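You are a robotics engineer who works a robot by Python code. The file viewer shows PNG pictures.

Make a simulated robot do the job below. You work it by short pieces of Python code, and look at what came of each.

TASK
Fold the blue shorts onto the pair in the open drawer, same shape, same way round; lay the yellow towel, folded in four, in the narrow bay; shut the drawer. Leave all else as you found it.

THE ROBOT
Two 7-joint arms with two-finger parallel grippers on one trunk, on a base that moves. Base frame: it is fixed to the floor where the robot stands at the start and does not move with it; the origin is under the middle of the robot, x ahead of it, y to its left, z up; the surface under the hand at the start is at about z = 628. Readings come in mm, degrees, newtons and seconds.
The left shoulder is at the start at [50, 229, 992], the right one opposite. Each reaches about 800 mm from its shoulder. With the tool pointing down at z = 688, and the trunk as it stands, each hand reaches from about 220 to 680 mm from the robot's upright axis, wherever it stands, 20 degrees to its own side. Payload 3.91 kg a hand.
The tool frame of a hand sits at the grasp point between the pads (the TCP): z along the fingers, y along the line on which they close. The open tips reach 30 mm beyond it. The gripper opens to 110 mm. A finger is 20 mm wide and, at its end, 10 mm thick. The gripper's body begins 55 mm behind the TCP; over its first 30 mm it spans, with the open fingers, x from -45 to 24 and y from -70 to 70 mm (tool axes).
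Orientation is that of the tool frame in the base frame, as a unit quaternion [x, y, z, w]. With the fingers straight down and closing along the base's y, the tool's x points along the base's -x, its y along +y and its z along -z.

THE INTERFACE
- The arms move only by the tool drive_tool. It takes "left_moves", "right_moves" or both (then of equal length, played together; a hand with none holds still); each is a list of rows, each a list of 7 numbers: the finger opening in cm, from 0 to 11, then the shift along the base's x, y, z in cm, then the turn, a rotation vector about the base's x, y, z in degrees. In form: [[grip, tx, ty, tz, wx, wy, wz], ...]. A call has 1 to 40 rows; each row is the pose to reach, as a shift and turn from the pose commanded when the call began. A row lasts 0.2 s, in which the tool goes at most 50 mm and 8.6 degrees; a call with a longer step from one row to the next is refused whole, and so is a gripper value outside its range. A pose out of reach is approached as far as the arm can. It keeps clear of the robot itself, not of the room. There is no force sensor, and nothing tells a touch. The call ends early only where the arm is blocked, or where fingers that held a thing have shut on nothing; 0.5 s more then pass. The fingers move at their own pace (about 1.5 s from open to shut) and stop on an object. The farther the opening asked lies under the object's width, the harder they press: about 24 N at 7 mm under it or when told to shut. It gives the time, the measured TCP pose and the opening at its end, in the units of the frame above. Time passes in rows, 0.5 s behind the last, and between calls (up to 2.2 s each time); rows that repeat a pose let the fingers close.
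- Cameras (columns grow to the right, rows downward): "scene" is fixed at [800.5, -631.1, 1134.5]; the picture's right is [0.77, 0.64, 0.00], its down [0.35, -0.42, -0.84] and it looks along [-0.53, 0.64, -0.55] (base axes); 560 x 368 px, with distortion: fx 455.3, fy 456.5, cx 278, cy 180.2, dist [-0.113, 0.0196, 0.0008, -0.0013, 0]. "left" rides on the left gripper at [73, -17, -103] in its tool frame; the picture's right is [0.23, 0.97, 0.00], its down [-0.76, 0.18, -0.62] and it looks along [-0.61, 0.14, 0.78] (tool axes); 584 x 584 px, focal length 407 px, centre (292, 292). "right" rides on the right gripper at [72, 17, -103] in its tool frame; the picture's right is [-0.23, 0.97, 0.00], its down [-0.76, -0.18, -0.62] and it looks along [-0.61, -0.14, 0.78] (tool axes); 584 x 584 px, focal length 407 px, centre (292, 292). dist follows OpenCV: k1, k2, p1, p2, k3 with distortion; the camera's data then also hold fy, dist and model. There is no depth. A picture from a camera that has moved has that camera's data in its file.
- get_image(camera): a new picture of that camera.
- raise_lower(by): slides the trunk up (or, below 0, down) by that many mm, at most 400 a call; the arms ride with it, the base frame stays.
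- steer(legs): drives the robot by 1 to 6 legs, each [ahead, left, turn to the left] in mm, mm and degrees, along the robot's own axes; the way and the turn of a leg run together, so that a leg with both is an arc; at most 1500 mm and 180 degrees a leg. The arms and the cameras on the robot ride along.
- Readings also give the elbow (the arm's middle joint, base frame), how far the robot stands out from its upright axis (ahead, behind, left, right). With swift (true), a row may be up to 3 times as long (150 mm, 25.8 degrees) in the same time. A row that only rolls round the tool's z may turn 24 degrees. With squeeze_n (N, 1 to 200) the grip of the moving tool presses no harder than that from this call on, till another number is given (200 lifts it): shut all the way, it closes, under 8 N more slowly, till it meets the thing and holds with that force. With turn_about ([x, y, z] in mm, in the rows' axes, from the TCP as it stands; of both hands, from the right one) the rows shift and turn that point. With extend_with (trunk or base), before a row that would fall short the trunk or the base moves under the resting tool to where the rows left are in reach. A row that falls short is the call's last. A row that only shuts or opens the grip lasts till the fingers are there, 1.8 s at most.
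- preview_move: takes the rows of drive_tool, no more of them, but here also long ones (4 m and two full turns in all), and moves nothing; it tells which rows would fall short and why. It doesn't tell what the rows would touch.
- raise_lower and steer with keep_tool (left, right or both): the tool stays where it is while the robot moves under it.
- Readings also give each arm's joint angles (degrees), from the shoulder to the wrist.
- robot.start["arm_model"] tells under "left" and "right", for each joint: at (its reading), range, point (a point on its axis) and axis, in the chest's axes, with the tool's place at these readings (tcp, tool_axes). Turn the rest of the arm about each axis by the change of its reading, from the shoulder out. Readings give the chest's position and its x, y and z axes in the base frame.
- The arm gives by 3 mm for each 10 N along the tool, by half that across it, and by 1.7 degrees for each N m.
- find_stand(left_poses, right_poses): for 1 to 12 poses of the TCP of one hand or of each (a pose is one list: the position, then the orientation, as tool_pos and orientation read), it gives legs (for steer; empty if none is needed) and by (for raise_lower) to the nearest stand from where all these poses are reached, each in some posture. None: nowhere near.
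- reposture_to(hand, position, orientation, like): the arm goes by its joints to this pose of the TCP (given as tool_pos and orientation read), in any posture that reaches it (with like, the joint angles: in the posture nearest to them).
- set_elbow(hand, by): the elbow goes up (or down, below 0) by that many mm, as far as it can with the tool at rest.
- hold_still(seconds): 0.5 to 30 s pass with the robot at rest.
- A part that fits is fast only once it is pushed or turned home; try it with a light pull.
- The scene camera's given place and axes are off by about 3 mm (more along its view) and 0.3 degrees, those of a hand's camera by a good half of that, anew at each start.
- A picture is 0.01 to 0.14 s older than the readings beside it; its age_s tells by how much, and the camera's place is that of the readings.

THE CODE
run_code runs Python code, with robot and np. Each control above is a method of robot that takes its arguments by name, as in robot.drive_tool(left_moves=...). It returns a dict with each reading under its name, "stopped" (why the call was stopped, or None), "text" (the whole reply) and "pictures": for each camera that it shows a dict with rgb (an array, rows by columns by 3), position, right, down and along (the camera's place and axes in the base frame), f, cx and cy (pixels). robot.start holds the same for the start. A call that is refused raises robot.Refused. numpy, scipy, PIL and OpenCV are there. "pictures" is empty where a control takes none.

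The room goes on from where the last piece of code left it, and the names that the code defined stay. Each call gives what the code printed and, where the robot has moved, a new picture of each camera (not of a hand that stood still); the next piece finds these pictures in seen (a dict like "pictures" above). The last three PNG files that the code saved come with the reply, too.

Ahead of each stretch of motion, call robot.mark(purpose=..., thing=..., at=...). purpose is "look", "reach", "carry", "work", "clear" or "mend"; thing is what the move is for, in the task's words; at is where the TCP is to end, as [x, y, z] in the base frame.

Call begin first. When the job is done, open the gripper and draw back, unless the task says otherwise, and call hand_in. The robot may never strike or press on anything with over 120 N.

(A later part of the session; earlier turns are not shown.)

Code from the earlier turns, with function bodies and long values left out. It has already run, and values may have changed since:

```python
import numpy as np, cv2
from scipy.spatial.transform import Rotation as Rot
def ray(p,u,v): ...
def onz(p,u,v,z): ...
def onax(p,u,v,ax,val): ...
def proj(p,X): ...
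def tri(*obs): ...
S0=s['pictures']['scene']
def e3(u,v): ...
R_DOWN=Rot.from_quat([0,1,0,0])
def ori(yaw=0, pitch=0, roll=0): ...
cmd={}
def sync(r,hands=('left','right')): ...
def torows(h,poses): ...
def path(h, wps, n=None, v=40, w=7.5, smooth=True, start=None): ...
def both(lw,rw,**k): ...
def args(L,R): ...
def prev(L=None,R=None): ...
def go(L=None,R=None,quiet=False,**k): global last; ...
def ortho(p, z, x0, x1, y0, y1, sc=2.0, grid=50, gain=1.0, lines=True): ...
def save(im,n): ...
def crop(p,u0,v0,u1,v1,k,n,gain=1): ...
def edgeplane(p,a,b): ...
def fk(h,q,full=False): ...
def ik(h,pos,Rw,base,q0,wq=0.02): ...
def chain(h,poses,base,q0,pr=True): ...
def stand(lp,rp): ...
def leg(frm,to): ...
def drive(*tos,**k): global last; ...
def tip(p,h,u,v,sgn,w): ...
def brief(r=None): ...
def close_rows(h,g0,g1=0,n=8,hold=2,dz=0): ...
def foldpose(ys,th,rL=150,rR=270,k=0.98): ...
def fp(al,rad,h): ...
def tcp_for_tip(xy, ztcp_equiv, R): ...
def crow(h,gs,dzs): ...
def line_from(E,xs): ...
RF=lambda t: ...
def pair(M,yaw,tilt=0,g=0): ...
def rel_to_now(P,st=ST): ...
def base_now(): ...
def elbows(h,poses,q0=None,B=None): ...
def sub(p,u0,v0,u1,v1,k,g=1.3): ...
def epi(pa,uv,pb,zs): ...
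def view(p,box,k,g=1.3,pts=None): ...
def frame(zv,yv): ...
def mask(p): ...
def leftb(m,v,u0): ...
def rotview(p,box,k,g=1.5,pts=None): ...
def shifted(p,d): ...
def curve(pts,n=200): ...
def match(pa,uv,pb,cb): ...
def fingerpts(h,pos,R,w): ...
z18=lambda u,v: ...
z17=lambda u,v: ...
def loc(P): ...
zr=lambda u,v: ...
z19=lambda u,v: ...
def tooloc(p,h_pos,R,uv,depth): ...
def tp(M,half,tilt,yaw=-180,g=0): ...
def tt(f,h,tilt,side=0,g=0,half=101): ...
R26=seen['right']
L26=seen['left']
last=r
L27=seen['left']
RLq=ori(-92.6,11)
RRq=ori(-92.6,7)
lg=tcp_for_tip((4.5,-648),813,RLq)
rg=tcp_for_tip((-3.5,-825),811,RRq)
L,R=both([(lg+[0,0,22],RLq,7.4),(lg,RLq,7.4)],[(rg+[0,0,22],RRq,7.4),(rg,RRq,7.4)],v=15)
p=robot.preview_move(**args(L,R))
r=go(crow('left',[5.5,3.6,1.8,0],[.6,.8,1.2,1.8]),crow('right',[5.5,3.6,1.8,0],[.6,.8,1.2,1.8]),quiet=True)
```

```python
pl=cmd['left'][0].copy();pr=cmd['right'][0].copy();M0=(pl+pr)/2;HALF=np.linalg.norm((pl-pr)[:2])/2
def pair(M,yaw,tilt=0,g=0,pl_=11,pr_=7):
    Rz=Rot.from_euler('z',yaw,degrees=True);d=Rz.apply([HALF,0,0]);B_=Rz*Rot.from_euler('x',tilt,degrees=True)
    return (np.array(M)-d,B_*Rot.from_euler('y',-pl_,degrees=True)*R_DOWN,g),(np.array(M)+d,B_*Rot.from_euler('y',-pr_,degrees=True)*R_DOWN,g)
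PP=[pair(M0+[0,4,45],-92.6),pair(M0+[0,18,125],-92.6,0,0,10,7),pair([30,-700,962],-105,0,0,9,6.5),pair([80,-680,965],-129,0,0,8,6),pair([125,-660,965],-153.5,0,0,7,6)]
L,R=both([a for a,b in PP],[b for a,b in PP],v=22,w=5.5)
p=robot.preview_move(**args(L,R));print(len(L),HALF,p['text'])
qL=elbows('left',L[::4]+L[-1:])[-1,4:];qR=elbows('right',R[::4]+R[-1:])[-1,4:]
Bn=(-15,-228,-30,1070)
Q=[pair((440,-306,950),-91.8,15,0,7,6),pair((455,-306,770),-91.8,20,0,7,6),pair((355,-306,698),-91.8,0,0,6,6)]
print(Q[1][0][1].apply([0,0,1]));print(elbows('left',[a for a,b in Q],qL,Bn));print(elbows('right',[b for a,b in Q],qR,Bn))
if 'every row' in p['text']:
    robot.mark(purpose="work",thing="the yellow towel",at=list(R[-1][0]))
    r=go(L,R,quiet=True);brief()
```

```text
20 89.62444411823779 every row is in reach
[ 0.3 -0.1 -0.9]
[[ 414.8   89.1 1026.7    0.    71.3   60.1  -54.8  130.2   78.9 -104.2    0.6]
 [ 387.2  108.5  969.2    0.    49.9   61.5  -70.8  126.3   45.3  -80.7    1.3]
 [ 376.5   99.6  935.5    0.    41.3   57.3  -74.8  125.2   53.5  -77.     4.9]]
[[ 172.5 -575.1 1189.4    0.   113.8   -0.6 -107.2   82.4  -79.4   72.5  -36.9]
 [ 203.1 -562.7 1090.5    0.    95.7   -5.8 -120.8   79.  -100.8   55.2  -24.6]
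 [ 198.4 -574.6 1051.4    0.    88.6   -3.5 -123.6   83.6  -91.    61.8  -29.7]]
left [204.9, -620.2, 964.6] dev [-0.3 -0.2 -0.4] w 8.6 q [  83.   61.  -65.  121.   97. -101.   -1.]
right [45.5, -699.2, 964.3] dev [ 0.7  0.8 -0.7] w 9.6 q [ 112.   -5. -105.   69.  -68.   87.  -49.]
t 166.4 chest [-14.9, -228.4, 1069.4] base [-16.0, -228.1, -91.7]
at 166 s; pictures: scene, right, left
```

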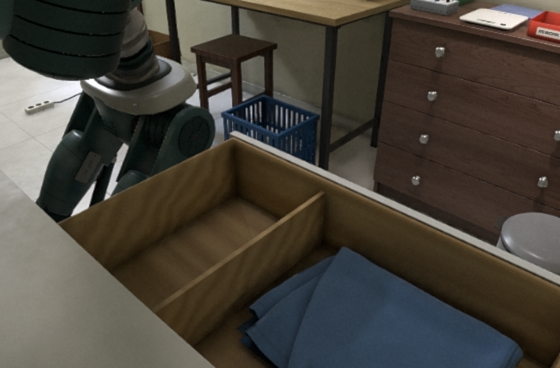

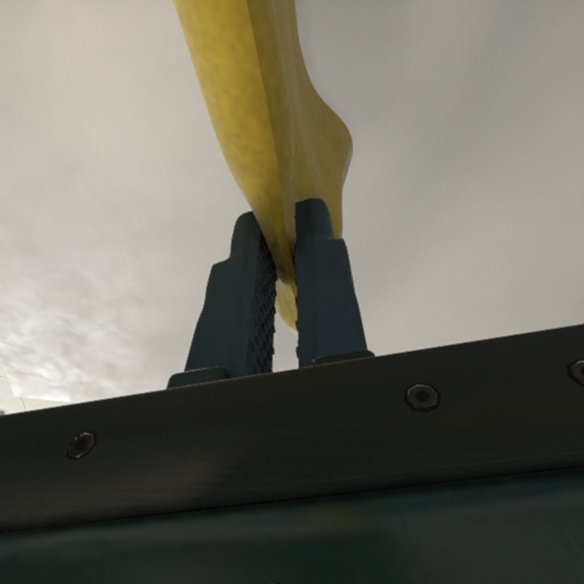

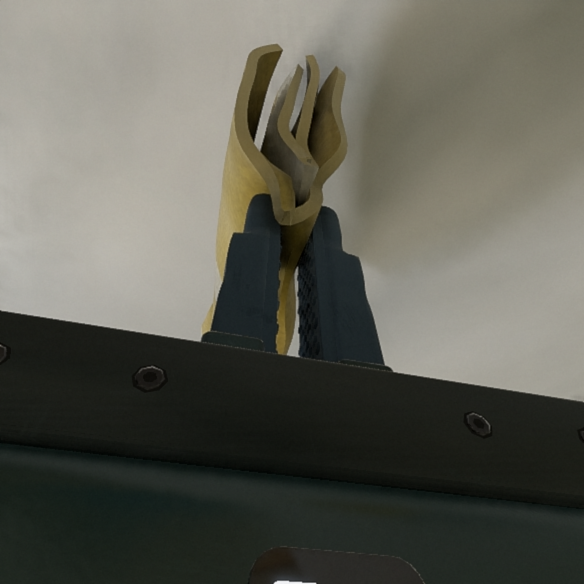

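```python
R28=seen['right'];L28=seen['left']
crop(L28,190,20,390,260,5,'a.png',1.7)
robot.mark(purpose="carry",thing="the yellow towel",at=[428,-398,965])
r=drive((-16,-228,-30));cmd['left'][2]=cmd['right'][2]=0
```

```text
[[-0.09170186170413215, 0.05114546877216757, 61.7]]
t: 169.8
left_tool_pos: [434.3, -229.1, 964.1]
left_orientation: [0.724, 0.687, -0.044, 0.042]
left_width: 8.4
left_joint angles: [83.2, 60.8, -65.1, 121.0, 97.3, -100.9, -1.2]
left_elbow: [425.0, 79.0, 1058.0]
right_tool_pos: [425.3, -407.2, 964.2]
right_orientation: [0.727, 0.685, -0.036, 0.036]
right_width: 9.6
right_joint angles: [111.9, -5.1, -104.8, 68.5, -67.9, 87.1, -48.2]
right_elbow: [180.0, -558.1, 1179.0]
trunk travel left (down, up): [-289.0, 214.0]
robot x, y, heading: [-17.0, -227.5, -31.2]
stands out: [530.0, 300.0, 560.0, 300.0]
chest position: [-14.8, -228.6, 1069.4]
chest axes: [[0.8561, -0.5168, -0.0001], [0.5168, 0.8561, 0.0001], [0.0, -0.0001, 1.0]]
at 170 s; pictures: scene, right, left, a.png
```

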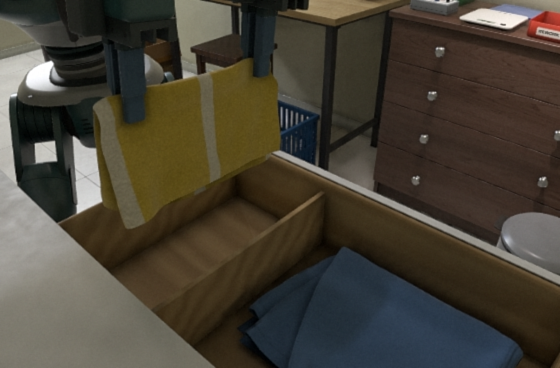

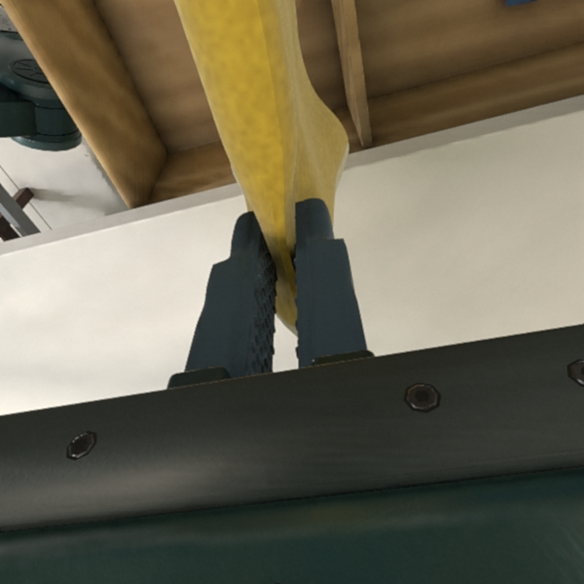

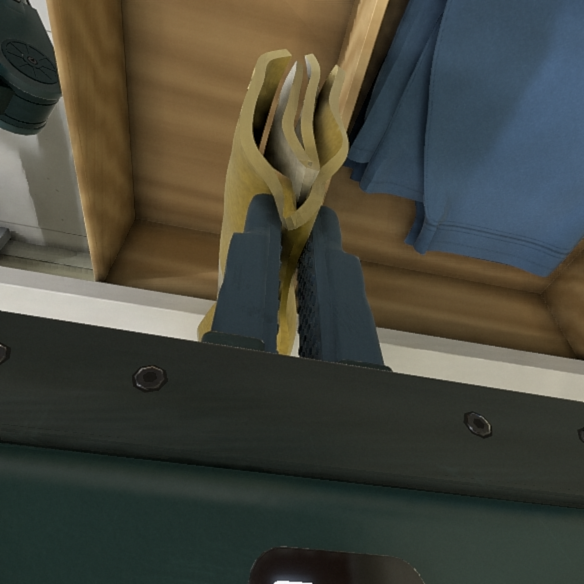

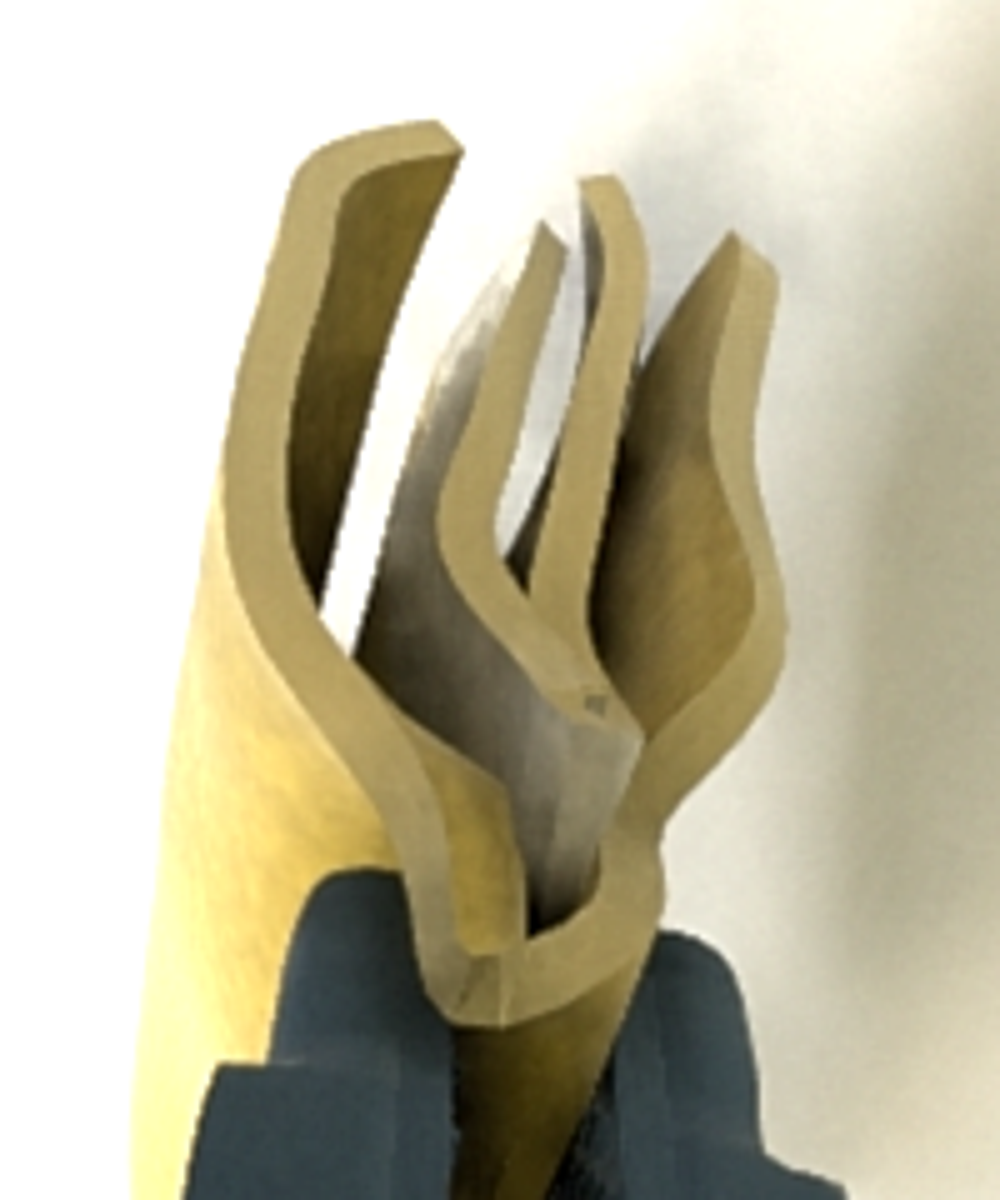

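```python
R29=seen['right'];L29=seen['left'];S29=seen['scene']
crop(S29,70,30,320,250,5,'a.png',2)
print('back-left floor corner',tri((R29,166,152),(L29,134,221)),onz(R29,166,152,628),onz(L29,134,221,628))
print('side wall floor',onz(L29,124,0,628),'top inner',onz(L29,103,283,752),onz(L29,62,0,752),onz(L29,52,0,752),onz(R29,130,208,752))
print('divider top',onz(R29,361,146,730),onz(R29,371,143,730),onz(R29,342,0,730),onz(R29,355,0,730),onz(L29,380,0,730),onz(L29,390,0,730),onz(L29,352,0,628))
print('table edge',onz(R29,0,254,780),onz(R29,583,107,780),onz(L29,0,280,780),onz(L29,583,372,780))
print('ends',[onz(L29,u,v,828) for u,v in[(286,50),(298,61),(310,54),(337,66)]],[onz(R29,u,v,828) for u,v in[(350,150)]])
tips=[np.array(last[h+'_tool_pos'])+Rot.from_quat(last[h+'_orientation']).apply([0,14,30]) for h in('left','right')];print(tips,proj(S29,tips))
print(onax(S29,261,77,2,934),onax(S29,135,123,2,934))
```

```text
back-left floor corner (array([ 267.9, -481.4,  635.2]), [3.8, 3.8]) [ 269.  -483.1  628. ] [ 261.2 -488.7  628. ]
side wall floor [ 276.2 -245.6  628. ] top inner [ 266.1 -479.4  752. ] [ 279.  -223.5  752. ] [ 272.7 -224.6  752. ] [ 265.9 -474.4  752. ]
divider top [ 469.8 -489.2  730. ] [ 478.3 -489.1  730. ] [ 474.6 -385.1  730. ] [ 483.  -387.5  730. ] [ 479.  -190.9  730. ] [ 485.5 -189.7  730. ] [ 473.3 -209.7  628. ]
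table edge [ 151.9 -468.3  780. ] [ 615.9 -481.7  780. ] [ 180.7 -465.   780. ] [ 821.9 -487.   780. ]
ends [array([ 421.9, -205.4,  828. ]), array([ 428.8, -209.2,  828. ]), array([ 434.2, -204.9,  828. ]), array([ 449. , -207.8,  828. ])] [array([ 456.6, -441.2,  828. ])]
[array([ 448.1, -233.5,  934.3]), array([ 439.2, -411.1,  934.4])] [[263.8  79.5]
 [138.5 128.1]]
[ 439.2 -228.5  934. ] [ 426. -406.  934.]
at 170 s; pictures: a.png
```

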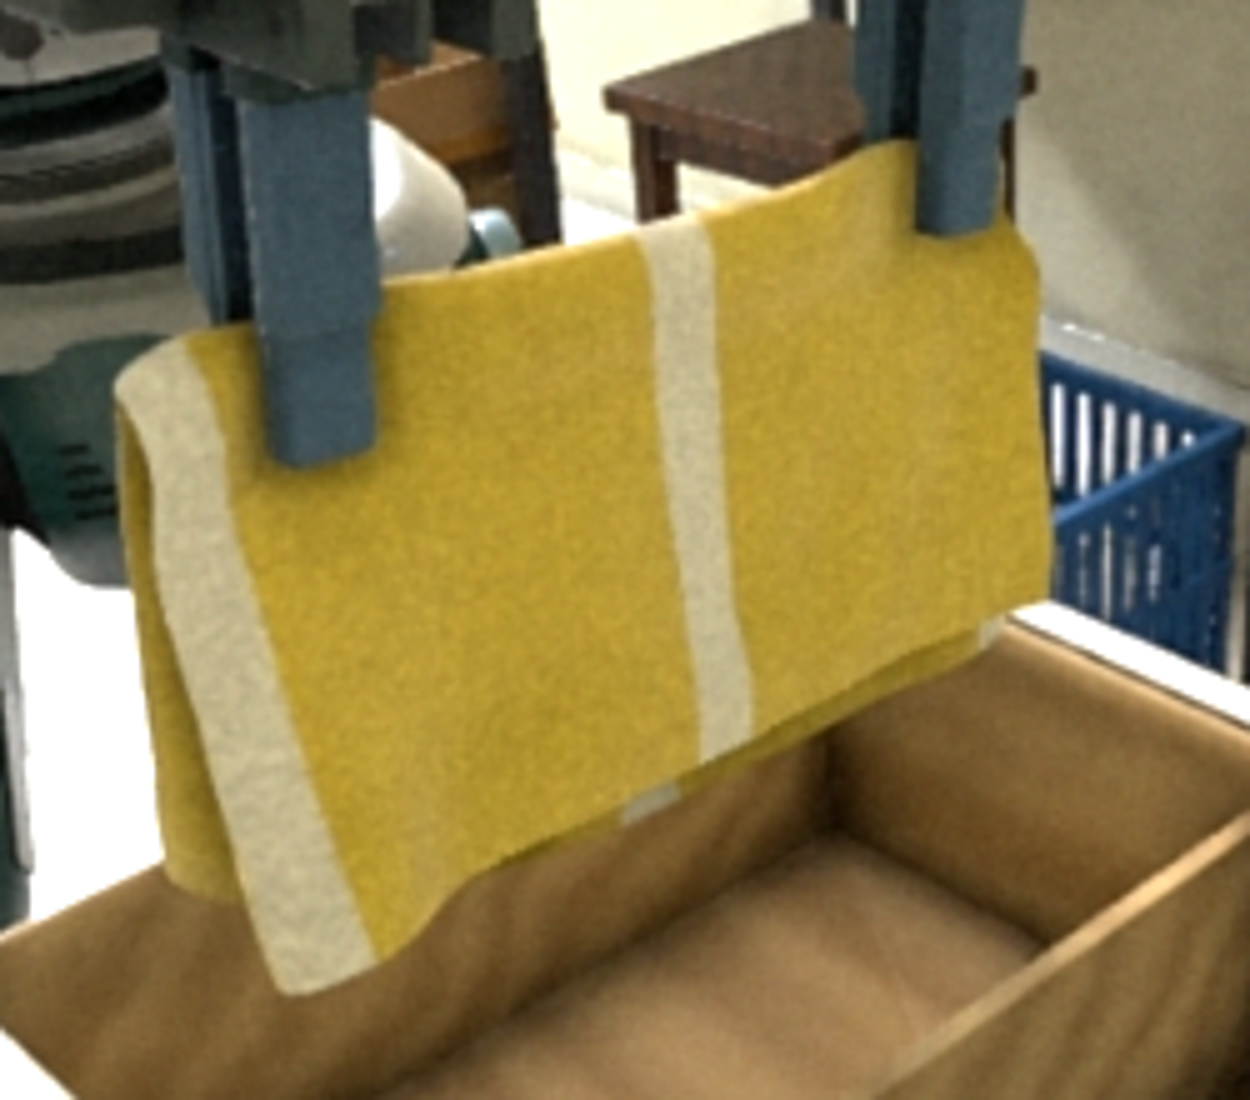

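```python
YB=-92.4
PA=[pair((428,-316,900),YB,5,0,7,6),pair((430,-316,845),YB,10,0,7,6),pair((449,-316,797),YB,19,0,7,6),pair((450,-316,770),YB,20,0,7,6)]
PB=[pair((405,-315,736),YB,13,0,7,6),pair((370,-314,709),YB,4,0,6.5,6),pair((356,-314,698),YB,1,0,6,6)]
La,Ra=both([a for a,b in PA],[b for a,b in PA],v=22)
Lb=path('left',[a for a,b in PB],n=10,start=La[-1]);Rb=path('right',[b for a,b in PB],n=10,start=Ra[-1])
p=robot.preview_move(**args(La+Lb,Ra+Rb));print(len(La),p['text'])
if 'every row' in p['text']:
    robot.mark(purpose="carry",thing="the yellow towel",at=list(Rb[-1][0]))
    r=go(La+Lb,Ra+Rb,quiet=True);brief()
```

```text
11 every row is in reach
left [359.1, -225.2, 698.9] dev [-0.7 -0.7  0.9] w 8.2 q [ 51.  58. -86. 126.  53. -73.  10.]
right [352.1, -402.5, 698.7] dev [-0.1  1.   0.7] w 9.4 q [  90.   -4. -125.   84.  -91.   59.  -29.]
t 174.7 chest [-14.9, -228.4, 1069.5] base [-16.9, -227.4, -31.2]
at 175 s; pictures: scene, right, left
```

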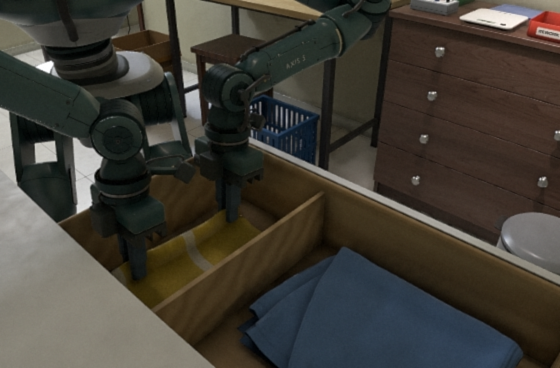

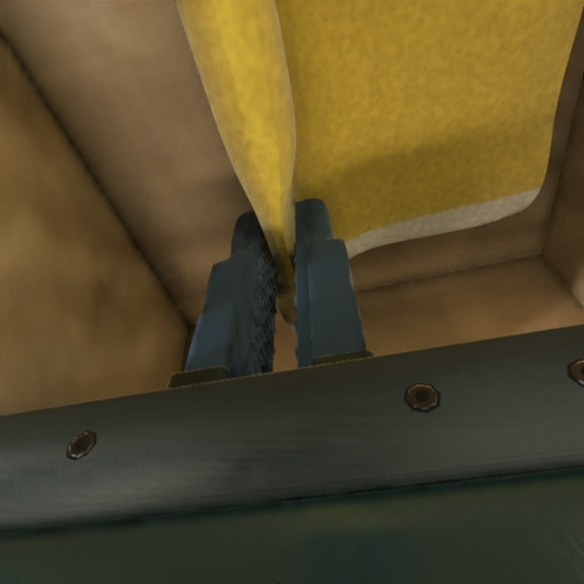

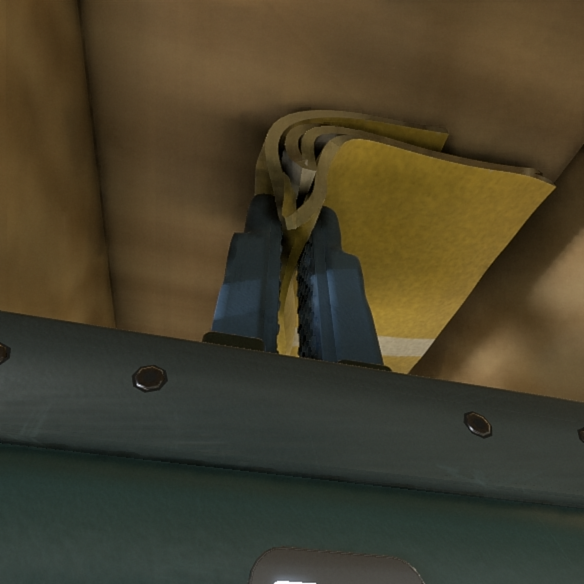

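```python
R30=seen['right'];L30=seen['left']
print('bottom end',onz(L30,447,133,632),'top end',onz(L30,555,186,643),'second',onz(L30,540,172,638),'bend',onz(L30,285,120,634),'divider',onz(L30,583,148,628),'wall',onz(L30,80,0,628))
print('R top end',onz(R30,541,190,645),onz(R30,583,10,645),'corner',onz(R30,541,256,628),onz(R30,190,328,628))
crop(L30,230,80,584,280,4,'a.png',2.2)
```

```text
bottom end [ 416.8 -199.5  632. ] top end [ 466.  -208.1  643. ] second [ 459.8 -205.6  638. ] bend [ 351.4 -205.7  634. ] divider [ 478.6 -196.2  628. ] wall [ 277.3 -181.4  628. ]
R top end [ 456.6 -436.1  645. ] [ 459.9 -370.8  645. ] corner [ 472.5 -493.   628. ] [ 268.4 -487.8  628. ]
at 175 s; pictures: a.png
```

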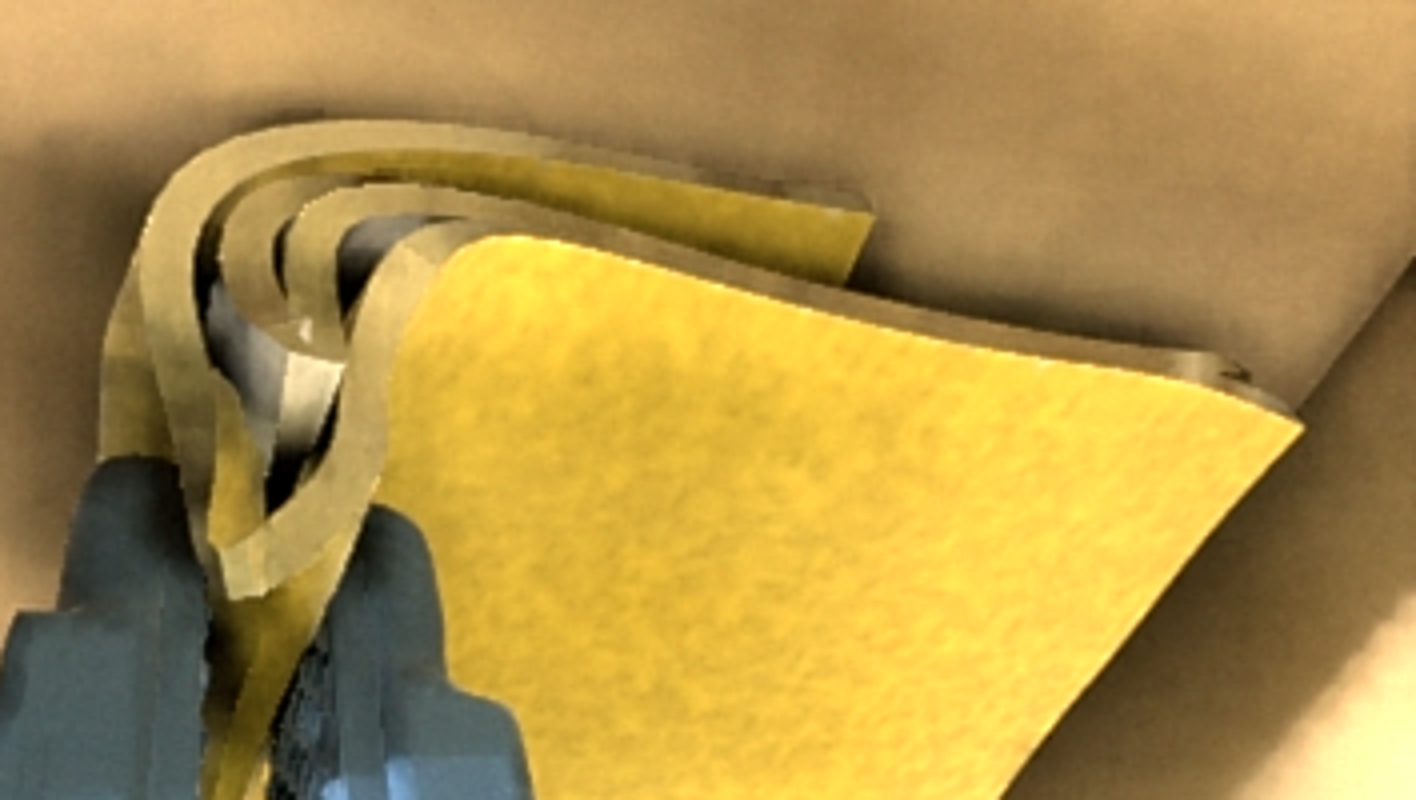

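```python
z30=lambda u,v:(230+(u+.5)/4-.5,80+(v+.5)/4-.5)
bot=[(235,570),(200,480),(175,350),(170,260),(200,185),(280,140),(380,133),(520,145),(700,180),(870,205)]
top=[(235,570),(300,530),(355,460),(365,350),(400,260),(470,228),(560,235),(750,290),(950,340),(1180,375),(1300,425)]
for n,c,ys in(('bot',bot,(-196,-200)),('top',top,(-196,-208))):
    P=np.array([onax(L30,*z30(*p),1,y) for p,y in zip(c,np.linspace(*ys,len(c)))]);print(n,np.linalg.norm(np.diff(P,axis=0),axis=1).sum());print(P[:,[0,2]].T)
z29=lambda u,v:(70+(u+.5)/5-.5,30+(v+.5)/5-.5)
print('right end: +x half',onax(S29,*z29(290,992),1,-443),'-x half',onax(S29,*z29(170,880),1,-443),'crest',onax(S29,*z29(118,385),1,-443))
print('mid +x',onax(S29,*z29(725,752),0,440),onax(S29,*z29(675,228),0,432),'left end',onax(S29,*z29(1050,595),0,447))
```

```text
bot 138.7207390059891
[[351.4 349.3 347.2 346.5 348.5 355.6 365.4 379.8 398.8 418.2]
 [715.5 705.9 689.3 674.8 659.2 645.4 638.  633.  631.7 628.2]]
top 167.149616596985
[[351.4 355.7 360.  362.  366.4 374.1 383.9 403.3 424.9 452.9 465.6]
 [715.5 708.5 697.2 679.1 659.6 647.5 642.4 643.9 644.  639.3 643.2]]
right end: +x half [ 432.9 -443.   824.8] -x half [ 389.  -443.   834.1] crest [ 419.1 -443.   963.2]
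mid +x [ 440.  -319.2  827.5] [ 432.  -313.5  959. ] left end [ 447.  -201.4  823.5]
at 175 s; pictures: none, as the robot has not moved
```

```python
PA=[pair((366,-314,740),YB,0,0,6,6),pair((360,-314,792),YB,-3,0,6,6),pair((325,-313,800),YB,-13,0,6,6),pair((311,-313,782),YB,-20,0,6,6),pair((312,-313,769),YB,-21,0,6,6)]
PB=[pair((360,-315,747),YB,-24,0,6,6),pair((402,-316,726),YB,-25,0,6,6)]
La,Ra=both([a for a,b in PA],[b for a,b in PA],v=17,w=5)
Lb=path('left',[a for a,b in PB],n=9,start=La[-1]);Rb=path('right',[b for a,b in PB],n=9,start=Ra[-1])
p=robot.preview_move(**args(La+Lb,Ra+Rb));print(len(La),p['text'])
if 'every row' in p['text']:
    robot.mark(purpose="mend",thing="the yellow towel",at=list(Rb[-1][0]))
    r=go(La+Lb,Ra+Rb,quiet=True);brief()
```

```text
12 every row is in reach
left [405.5, -227.4, 726.4] dev [-0.3 -0.9  0.4] w 8.2 q [ 56.  56. -78. 103.  94. -79. -18.]
right [398.1, -405.0, 726.8] dev [-0.1  0.5  0.8] w 9.1 q [  79.  -22. -120.   33.  -68.   92.  -66.]
t 179.4 chest [-14.7, -228.6, 1070.3] base [-17.0, -227.4, -31.2]
at 179 s; pictures: scene, right, left
```

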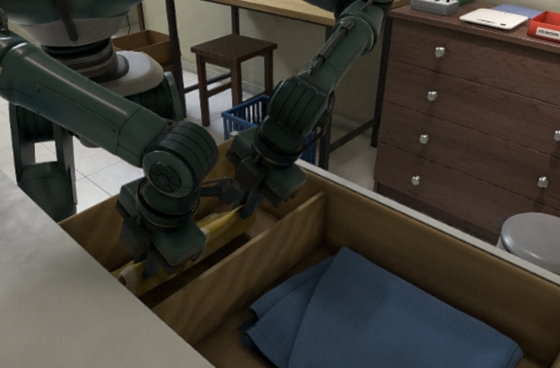

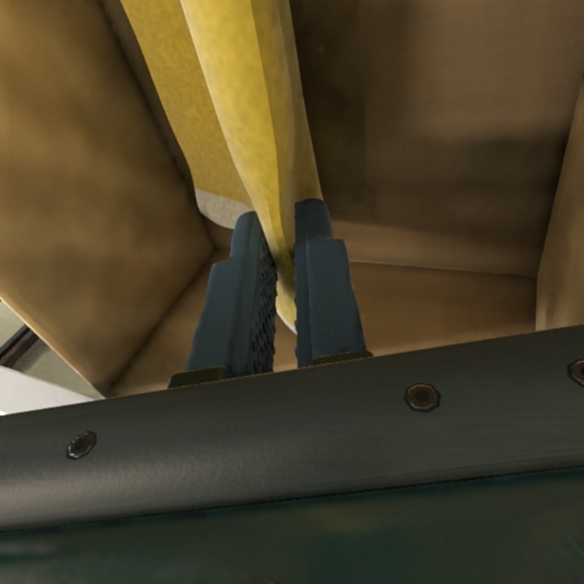

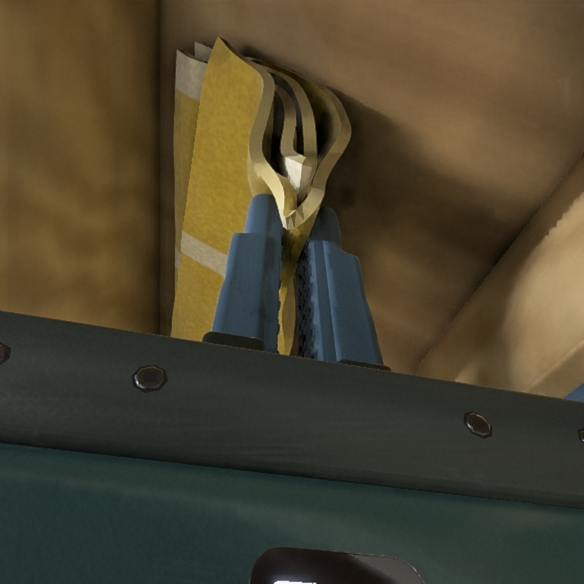

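```python
R31=seen['right'];L31=seen['left']
crop(L31,150,20,380,260,5,'a.png',2.0)
print('top',onz(L31,219,37,650),'2nd',onz(L31,176,50,640),'3rd',onz(L31,195,42,636),'wall',onz(L31,160,50,628))
print('R',onz(R31,197,205,642),onz(R31,120,0,642))
```

```text
top [ 324.  -192.8  650. ] 2nd [ 294.2 -207.4  640. ] 3rd [ 302.1 -202.2  636. ] wall [ 274.9 -214.3  628. ]
R [ 286.  -438.7  642. ] [ 300.5 -333.6  642. ]
at 179 s; pictures: a.png
```

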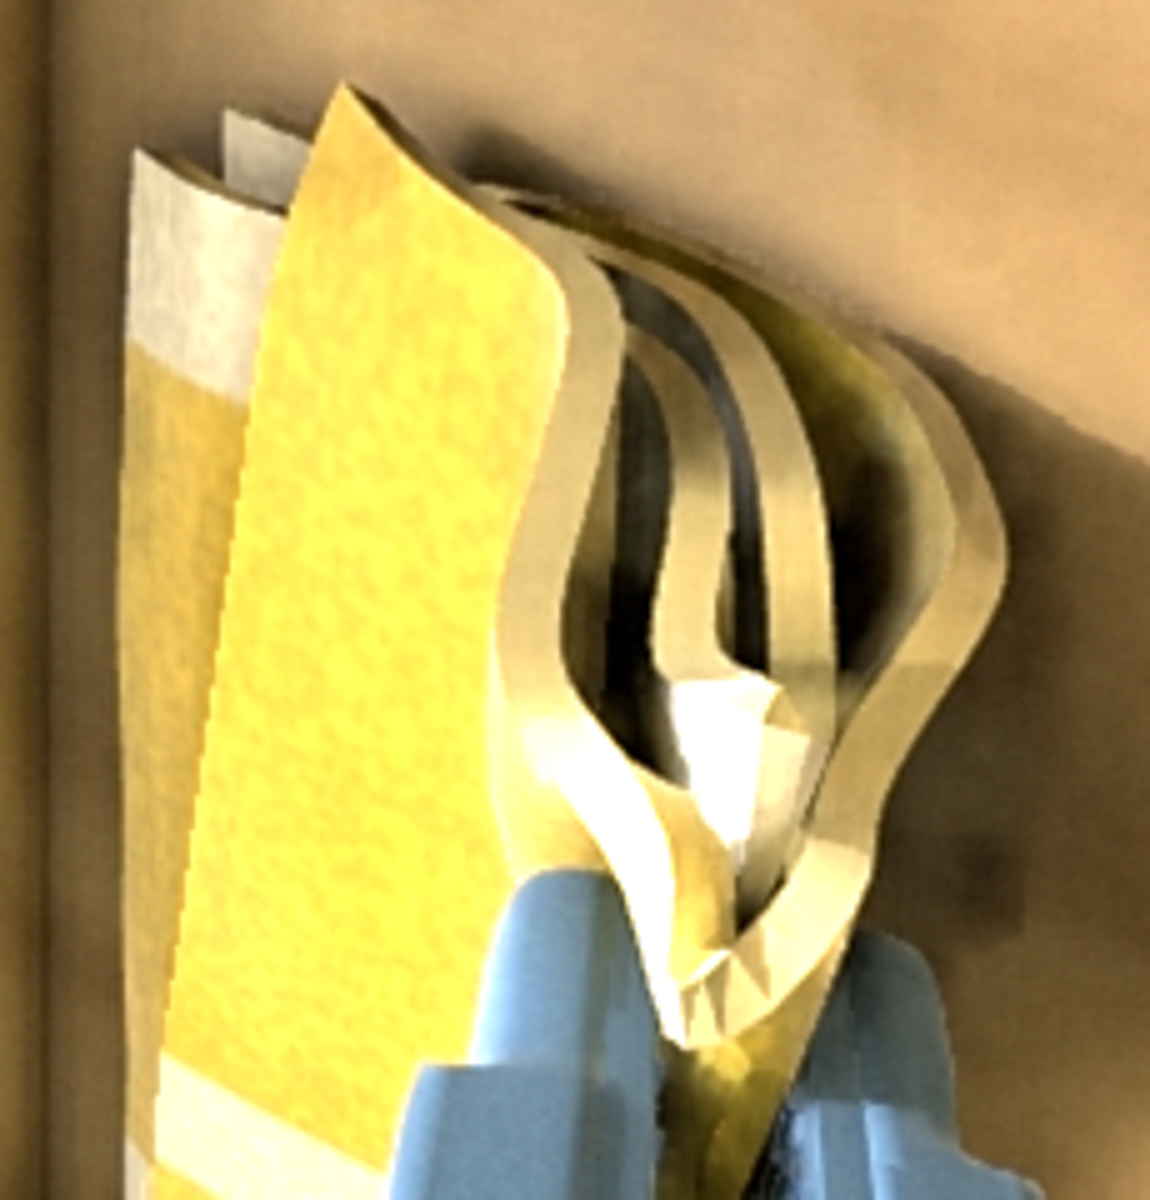

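```python
PC=[pair((402,-316,724),YB,-25,5.5,6,6),pair((408,-316,730),YB,-22,6,6,6),pair((414,-316,745),YB,-17,6.5,6,6),pair((416,-314,775),YB,-11,7,6,6)]
L=[a for a,b in PC];R=[b for a,b in PC]
L+=path('left',[([420,-190,880],ori(-92,3,0),8)],n=5,start=L[-1]);R+=path('right',[([380,-395,890],ori(-92,0,0),8)],n=5,start=R[-1])
p=robot.preview_move(**args(L,R));print(p['text'])
if 'every row' in p['text']:
    robot.mark(purpose="clear",thing="the yellow towel",at=list(R[-1][0]))
    r=go(L,R,quiet=True);brief()
```

```text
every row is in reach
left [419.7, -189.6, 880.5] dev [-0.3  0.4  0.5] w 79.4 q [ 73.  69. -71. 129.  87. -93.  -2.]
right [379.8, -394.7, 890.4] dev [-0.2  0.3  0.4] w 79.4 q [ 107.    2. -108.   86.  -71.   75.  -40.]
t 182.1 chest [-14.7, -228.7, 1070.0] base [-16.9, -227.4, -31.2]
at 182 s; pictures: scene, right, left
```

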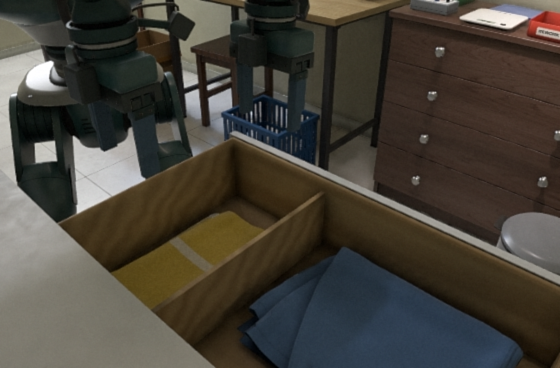

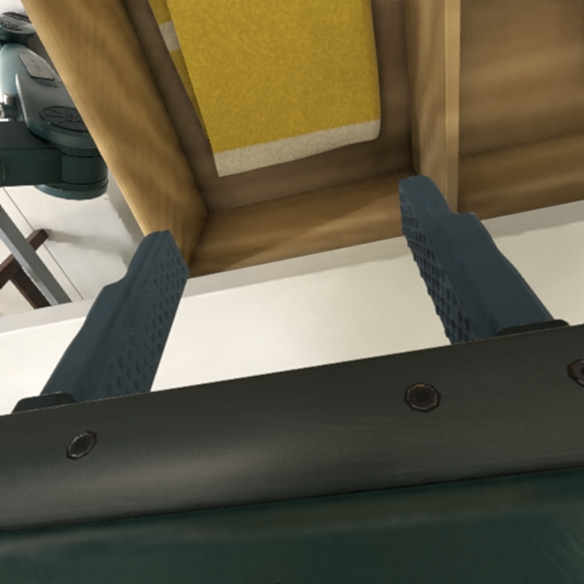

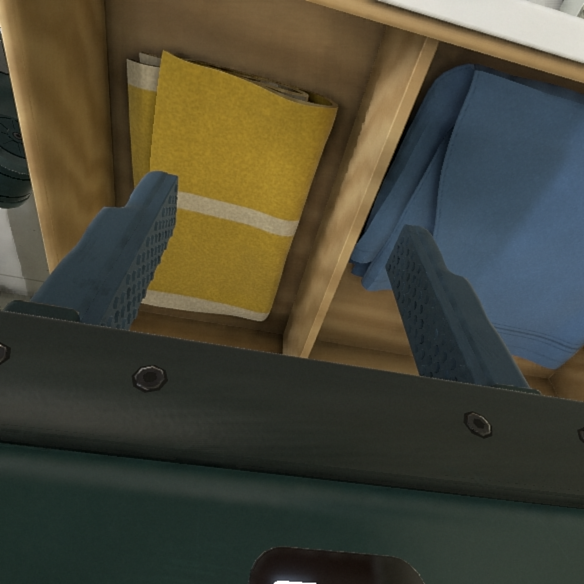

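```python
R32=seen['right'];L32=seen['left'];S32=seen['scene']
im=np.hstack([ortho(L32,645,240,520,-520,-100,2.4,gain=1.7),ortho(R32,645,240,520,-520,-100,2.4,gain=1.4)]);save(im,'a.png')
crop(L32,110,30,360,150,6,'b.png',1.9)
print('front panel',[onz(L32,u,v,752) for u,v in[(310,0),(583,75),(375,0),(583,55),(455,0),(583,33)]])
print('drawer ref',onz(S32,*e3(712,395),752),onz(S0,*e3(712,395),752))
Bn=base_now()
for t in (45,60):
  for yw in (-92.4,):
    print(t);print(elbows('left',[([480,-100,900],ori(yw,20),0),([565,-20,760],ori(yw,t),0),([562,-90,735],ori(yw,t),0),([555,-270,735],ori(yw,t),0),([548,-440,735],ori(yw,t),0)]))
```

```text
front panel [array([ 414.2, -133.8,  752. ]), array([ 556.7, -137.1,  752. ]), array([ 443.5, -128. ,  752. ]), array([ 550.8, -129.2,  752. ]), array([ 479.3, -120.9,  752. ]), array([ 544.8, -121. ,  752. ])]
drawer ref [ 264.1 -102.6  752. ] [ 264.1 -102.6  752. ]
45
[[ 305.8  208.  1076.7    0.    73.9   94.2  -73.   120.6  103.2  -73.9  -36.2]
 [ 328.   193.  1053.5    0.    54.3   88.2  -86.9   80.9  149.4  -54.3 -102.3]
 [ 350.5  172.8 1032.8    0.    55.    81.4  -87.9   84.8  144.5  -45.2  -95. ]
 [ 413.9   87.1 1008.     0.    68.9   61.5  -98.2   88.1  125.8  -31.   -64.9]
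 [ 449.3  -55.7  999.6    0.    75.8   34.4 -105.1   72.2  120.6  -25.8  -47.6]]
60
[[ 305.8  208.  1076.7    0.    73.9   94.2  -73.   120.6  103.2  -73.9  -36.2]
 [ 321.9  191.9 1015.     0.     3.8   81.7  -35.3   71.7  161.   -64.5 -114.1]
 [ 328.5  176.2  979.1    0.    11.1   74.3  -38.4   76.6  151.4  -55.8 -106.7]
 [ 369.   103.9  926.4    0.    32.5   58.   -52.8   83.5  127.5  -39.8  -80.6]
 [ 406.7  -24.5  903.5    0.    49.1   35.2  -66.    70.7  112.2  -32.6  -63.4]]
at 182 s; pictures: a.png, b.png
```

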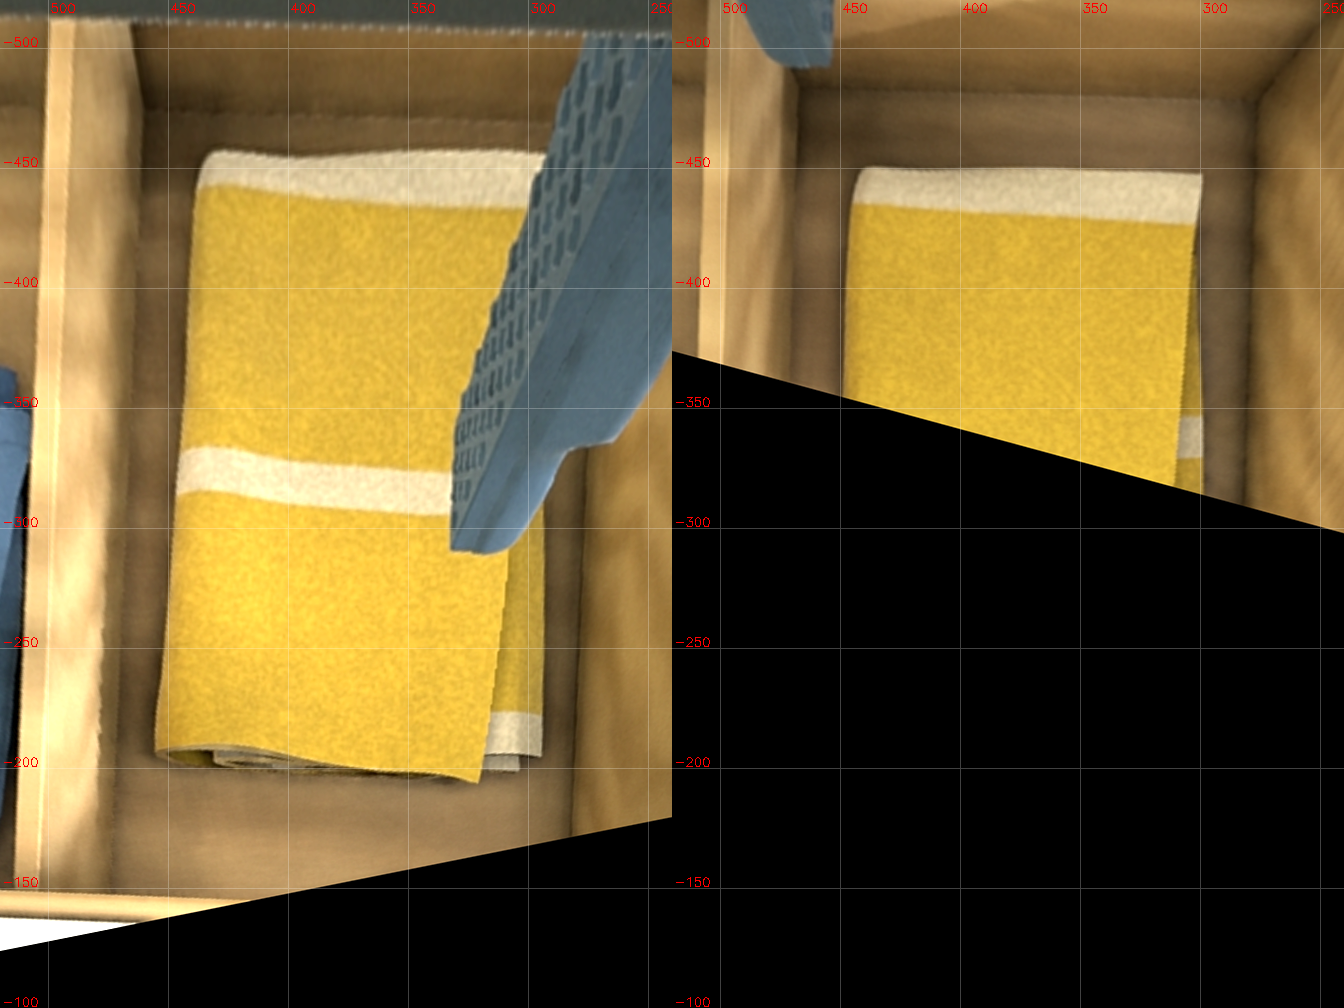

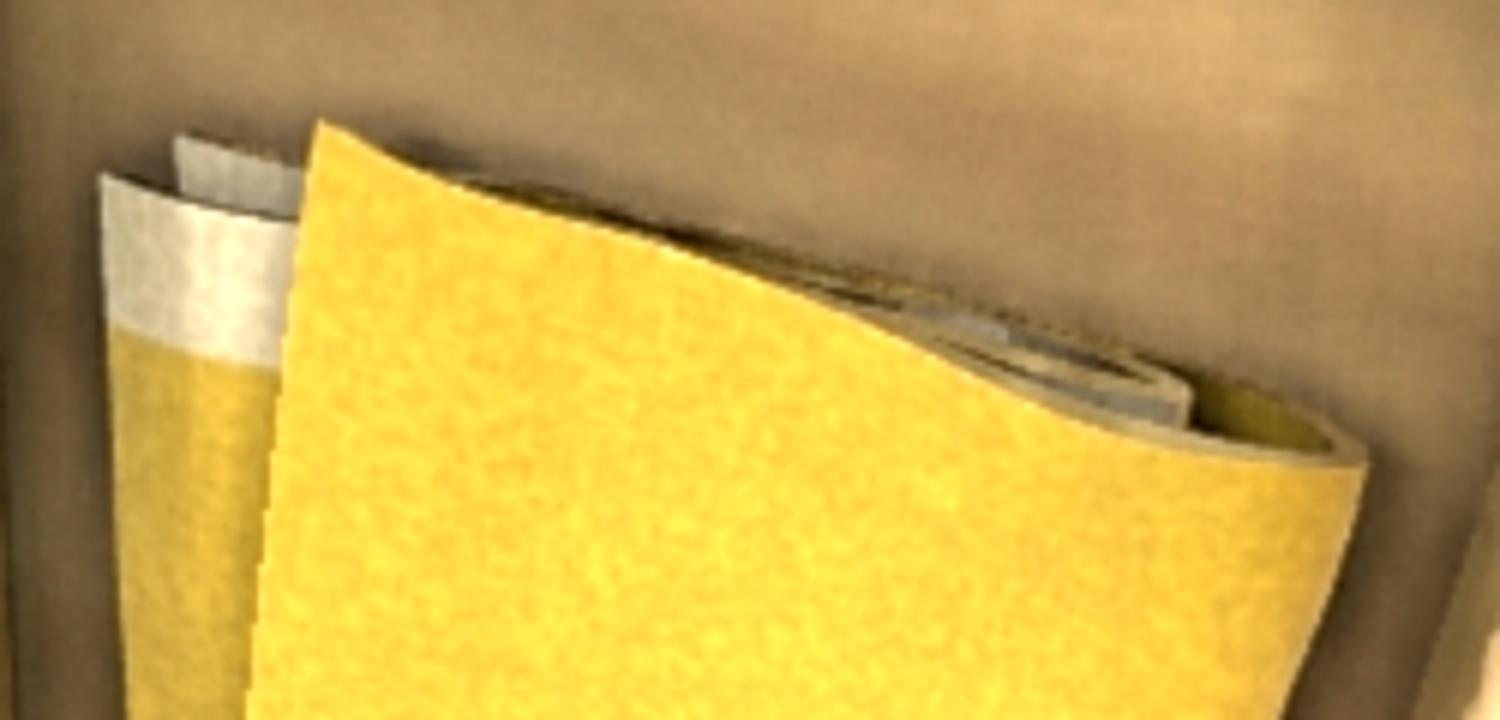

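```python
RS=ori(-75,60)
def tipto(P,R=RS): return np.array(P,float)-R.apply([0,0,30])
L,R=both([([470,-110,870],ori(-85,22),4),([540,-45,800],ori(-78,48),1.5),(tipto((560,-75,730)),RS,0),(tipto((559,-98,716)),RS,0)],[([220,-490,930],ori(-70,0),8)],v=32)
DR=np.array([-np.sin(np.radians(2.3)),-np.cos(np.radians(2.3)),0]);s0=tipto((559,-98,716))
Lp=path('left',[(s0+DR*350,None,0)],v=20,start=L[-1])
p=robot.preview_move(**args(L+Lp,R+[R[-1]]*len(Lp)));print(len(L),len(Lp),p['text']);print(elbows('left',(L+Lp)[3::4]))
if 'every row' in p['text']:
    robot.mark(purpose="reach",thing="the drawer",at=list(s0))
    r=go(L,R,quiet=True);brief()
```

```text
12 21 left hand would fall short: row 10, 11, 12, 13, 14, 15, 16, 17, 18, 19, 20, 21, 22, 23, 24, 25, 26, 27, 28, 29, 30, 31, 32 (row 10: joint 3, 5 at its end (1 is at the shoulder); short by 11.0 mm and 2.0 degrees; another posture of the arm reaches the last pose; with extend_with the robot looks for a place from which the rows are in reach)
[[ 303.   209.7 1076.8    0.    70.9   94.9  -76.6  125.1   97.3  -65.   -26.1]
 [ 278.4  222.6 1073.9    0.    75.5   99.7 -102.9  103.1  138.5  -38.4  -78.7]
 [ 293.4  205.3  997.2    0.1  -24.4   77.4   -9.7   89.7  161.   -35.3 -107.4]
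 [ 304.6  191.7  975.7    0.    -8.    74.1  -23.    94.4  148.6  -27.8  -95.1]
 [ 328.6  164.2  952.9    0.    11.9   69.1  -41.    97.3  130.2  -20.2  -75.9]
 [ 359.6  124.7  937.5    0.    29.5   62.5  -57.9   96.9  106.6  -14.7  -50. ]
 [ 370.3   74.1  900.1    0.    32.8   50.7  -56.4   93.5   77.2  -19.3  -24. ]
 [ 375.2   13.7  872.3    0.    36.    38.5  -55.3   87.    63.6  -24.2  -14.6]]
at 182 s; pictures: scene
```

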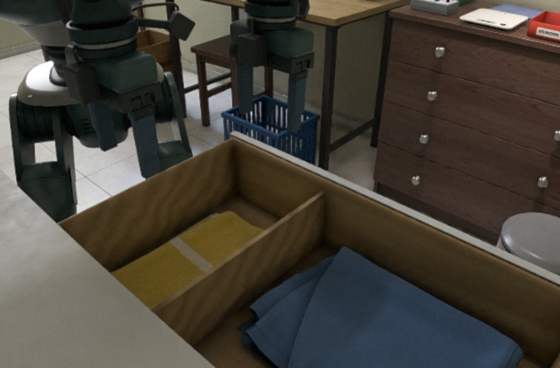

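```python
RS=ori(-92.3,42);RE=ori(-92.3,56)
s0=tipto((559,-97,718),RS)
L,R=both([([470,-110,875],ori(-92,15),4),([540,-55,815],ori(-92,33),1.5),(tipto((560,-80,735),RS),RS,0),(s0,RS,0)],[([220,-490,930],ori(-70,0),8)],v=30)
T0_=np.array([559,-97,718.])
def pushrows(d0,d1,n,ease=True):
    out=[]
    for i in range(1,n+1):
        u=i/n;u=(0.5*u+0.5*(3*u*u-2*u**3)) if ease else u;d=d0+(d1-d0)*u
        Rr=ori(-92.3,42+14*np.clip((d-100)/200,0,1));out.append((tipto(T0_+DR*d,Rr),Rr,0))
    return out
Lp=pushrows(0,400,22)
p=robot.preview_move(**args(L+Lp,R+[R[-1]]*len(Lp)));print(len(L),len(Lp),p['text']);print(elbows('left',(L+Lp)[3::4]))
if 'every row' in p['text']:
    robot.mark(purpose="reach",thing="the drawer",at=list(s0))
    r=go(L,R,quiet=True);brief()
```

```text
12 22 every row is in reach
[[ 324.6  195.9 1069.1    0.    70.6   89.9  -72.7  123.9   95.4  -75.5  -27.8]
 [ 307.   207.4 1072.7    0.    65.3   94.   -83.8  101.1  119.6  -55.2  -67.9]
 [ 344.   179.3 1039.4    0.    54.8   83.5  -86.4   86.6  139.5  -45.9  -90.8]
 [ 360.2  163.1 1028.4    0.    57.7   78.9  -87.2   89.9  132.2  -41.7  -80.6]
 [ 386.9  129.2 1010.6    0.    61.1   70.3  -89.1   90.8  126.2  -36.1  -70.4]
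 [ 410.7   80.7  984.     0.    60.5   59.2  -88.1   86.8  127.2  -30.1  -68.3]
 [ 424.6   22.   957.     0.    59.7   47.   -86.1   79.3  128.4  -26.1  -68.4]
 [ 433.8  -38.5  953.1    0.    63.5   36.   -89.4   71.   126.4  -24.3  -63.4]]
left [559.6, -76.4, 741.2] dev [-0.2  0.5  0.9] w 0.0 q [ 53.  84. -84.  87. 139. -46. -90.]
right [220.1, -489.6, 929.8] dev [ 0.1  0.4 -0.2] w 79.4 q [ 116.   36. -107.  125.  -73.   77.  -57.]
t 185.6 chest [-14.8, -228.6, 1069.1] base [-16.9, -227.4, -31.2]
at 186 s; pictures: scene, right, left
```

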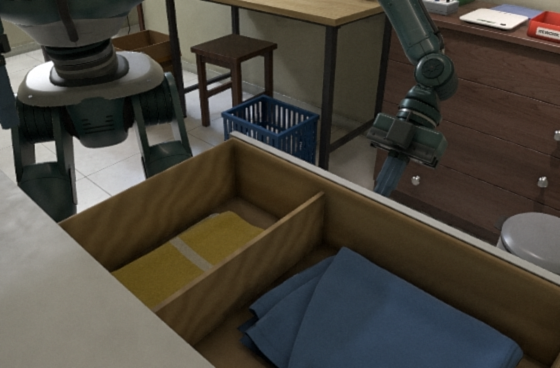

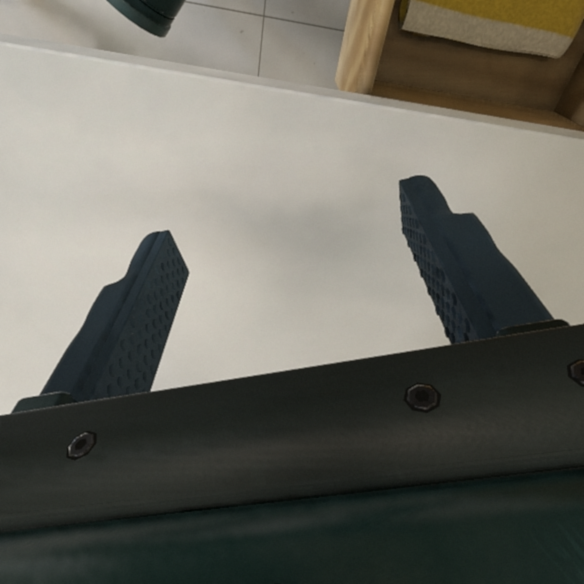

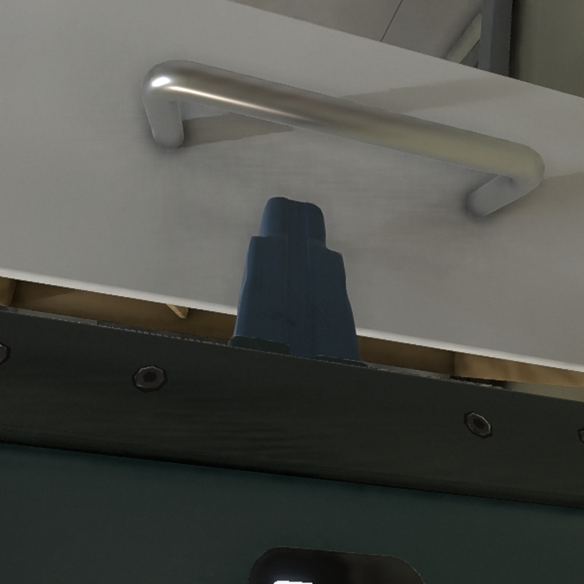

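```python
Lp=pushrows(0,18,3,False)+pushrows(18,335,20)
robot.mark(purpose="work",thing="the drawer",at=list(Lp[-1][0]))
r=go(Lp,None,quiet=True);brief()
```

```text
left [547.7, -400.7, 734.4] dev [ 1.1  6.2 -0.4] w 0.0 q [ 62.  44. -88.  77. 127. -25. -66.]
right [220.1, -489.2, 929.9] dev [ 0.1  0.8 -0.1] w 79.4 q [ 116.   36. -107.  125.  -73.   77.  -56.]
t 190.6 chest [-14.9, -227.8, 1070.0] base [-16.9, -227.4, -31.2]
at 191 s; pictures: scene, left
```

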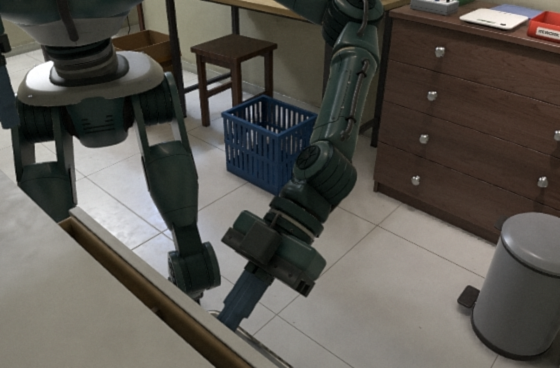

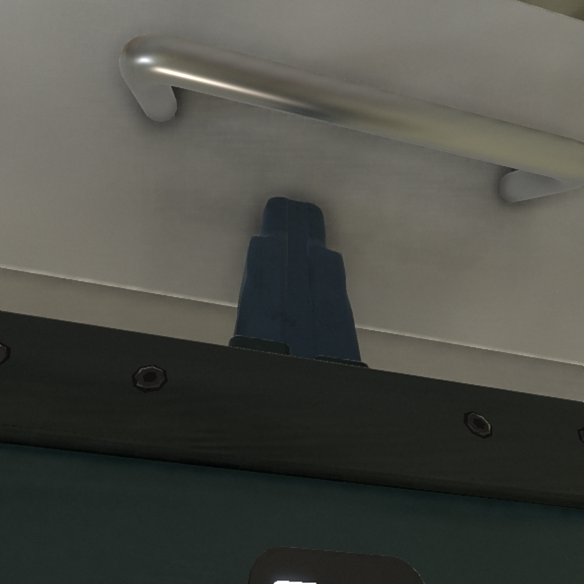

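```python
S33=seen['scene']
print('panel corner',onz(S33,78,208,752),'edge',onz(S33,58,224,781))
dcur=335
for d1 in (360,375,385):
    r=go(pushrows(dcur,d1,max(2,int((d1-dcur)/7)),False),None,quiet=True);dcur=d1
    dev=np.array(r['left_tool_pos'])-cmd['left'][0];print(d1,r['left_tool_pos'],dev,r['stopped'])
    if dev[1]>9.5 or r['stopped']: break
```

```text
panel corner [ 252.7 -419.2  752. ] edge [ 305.3 -470.3  781. ]
360 [546.8, -425.5, 734.5] [ 1.2  6.4 -0.3] None
375 [546.4, -440.5, 734.7] [ 1.5  6.3 -0.1] None
385 [546.1, -450.1, 734.4] [ 1.6  6.7 -0.4] None
at 193 s; pictures: scene, left
```

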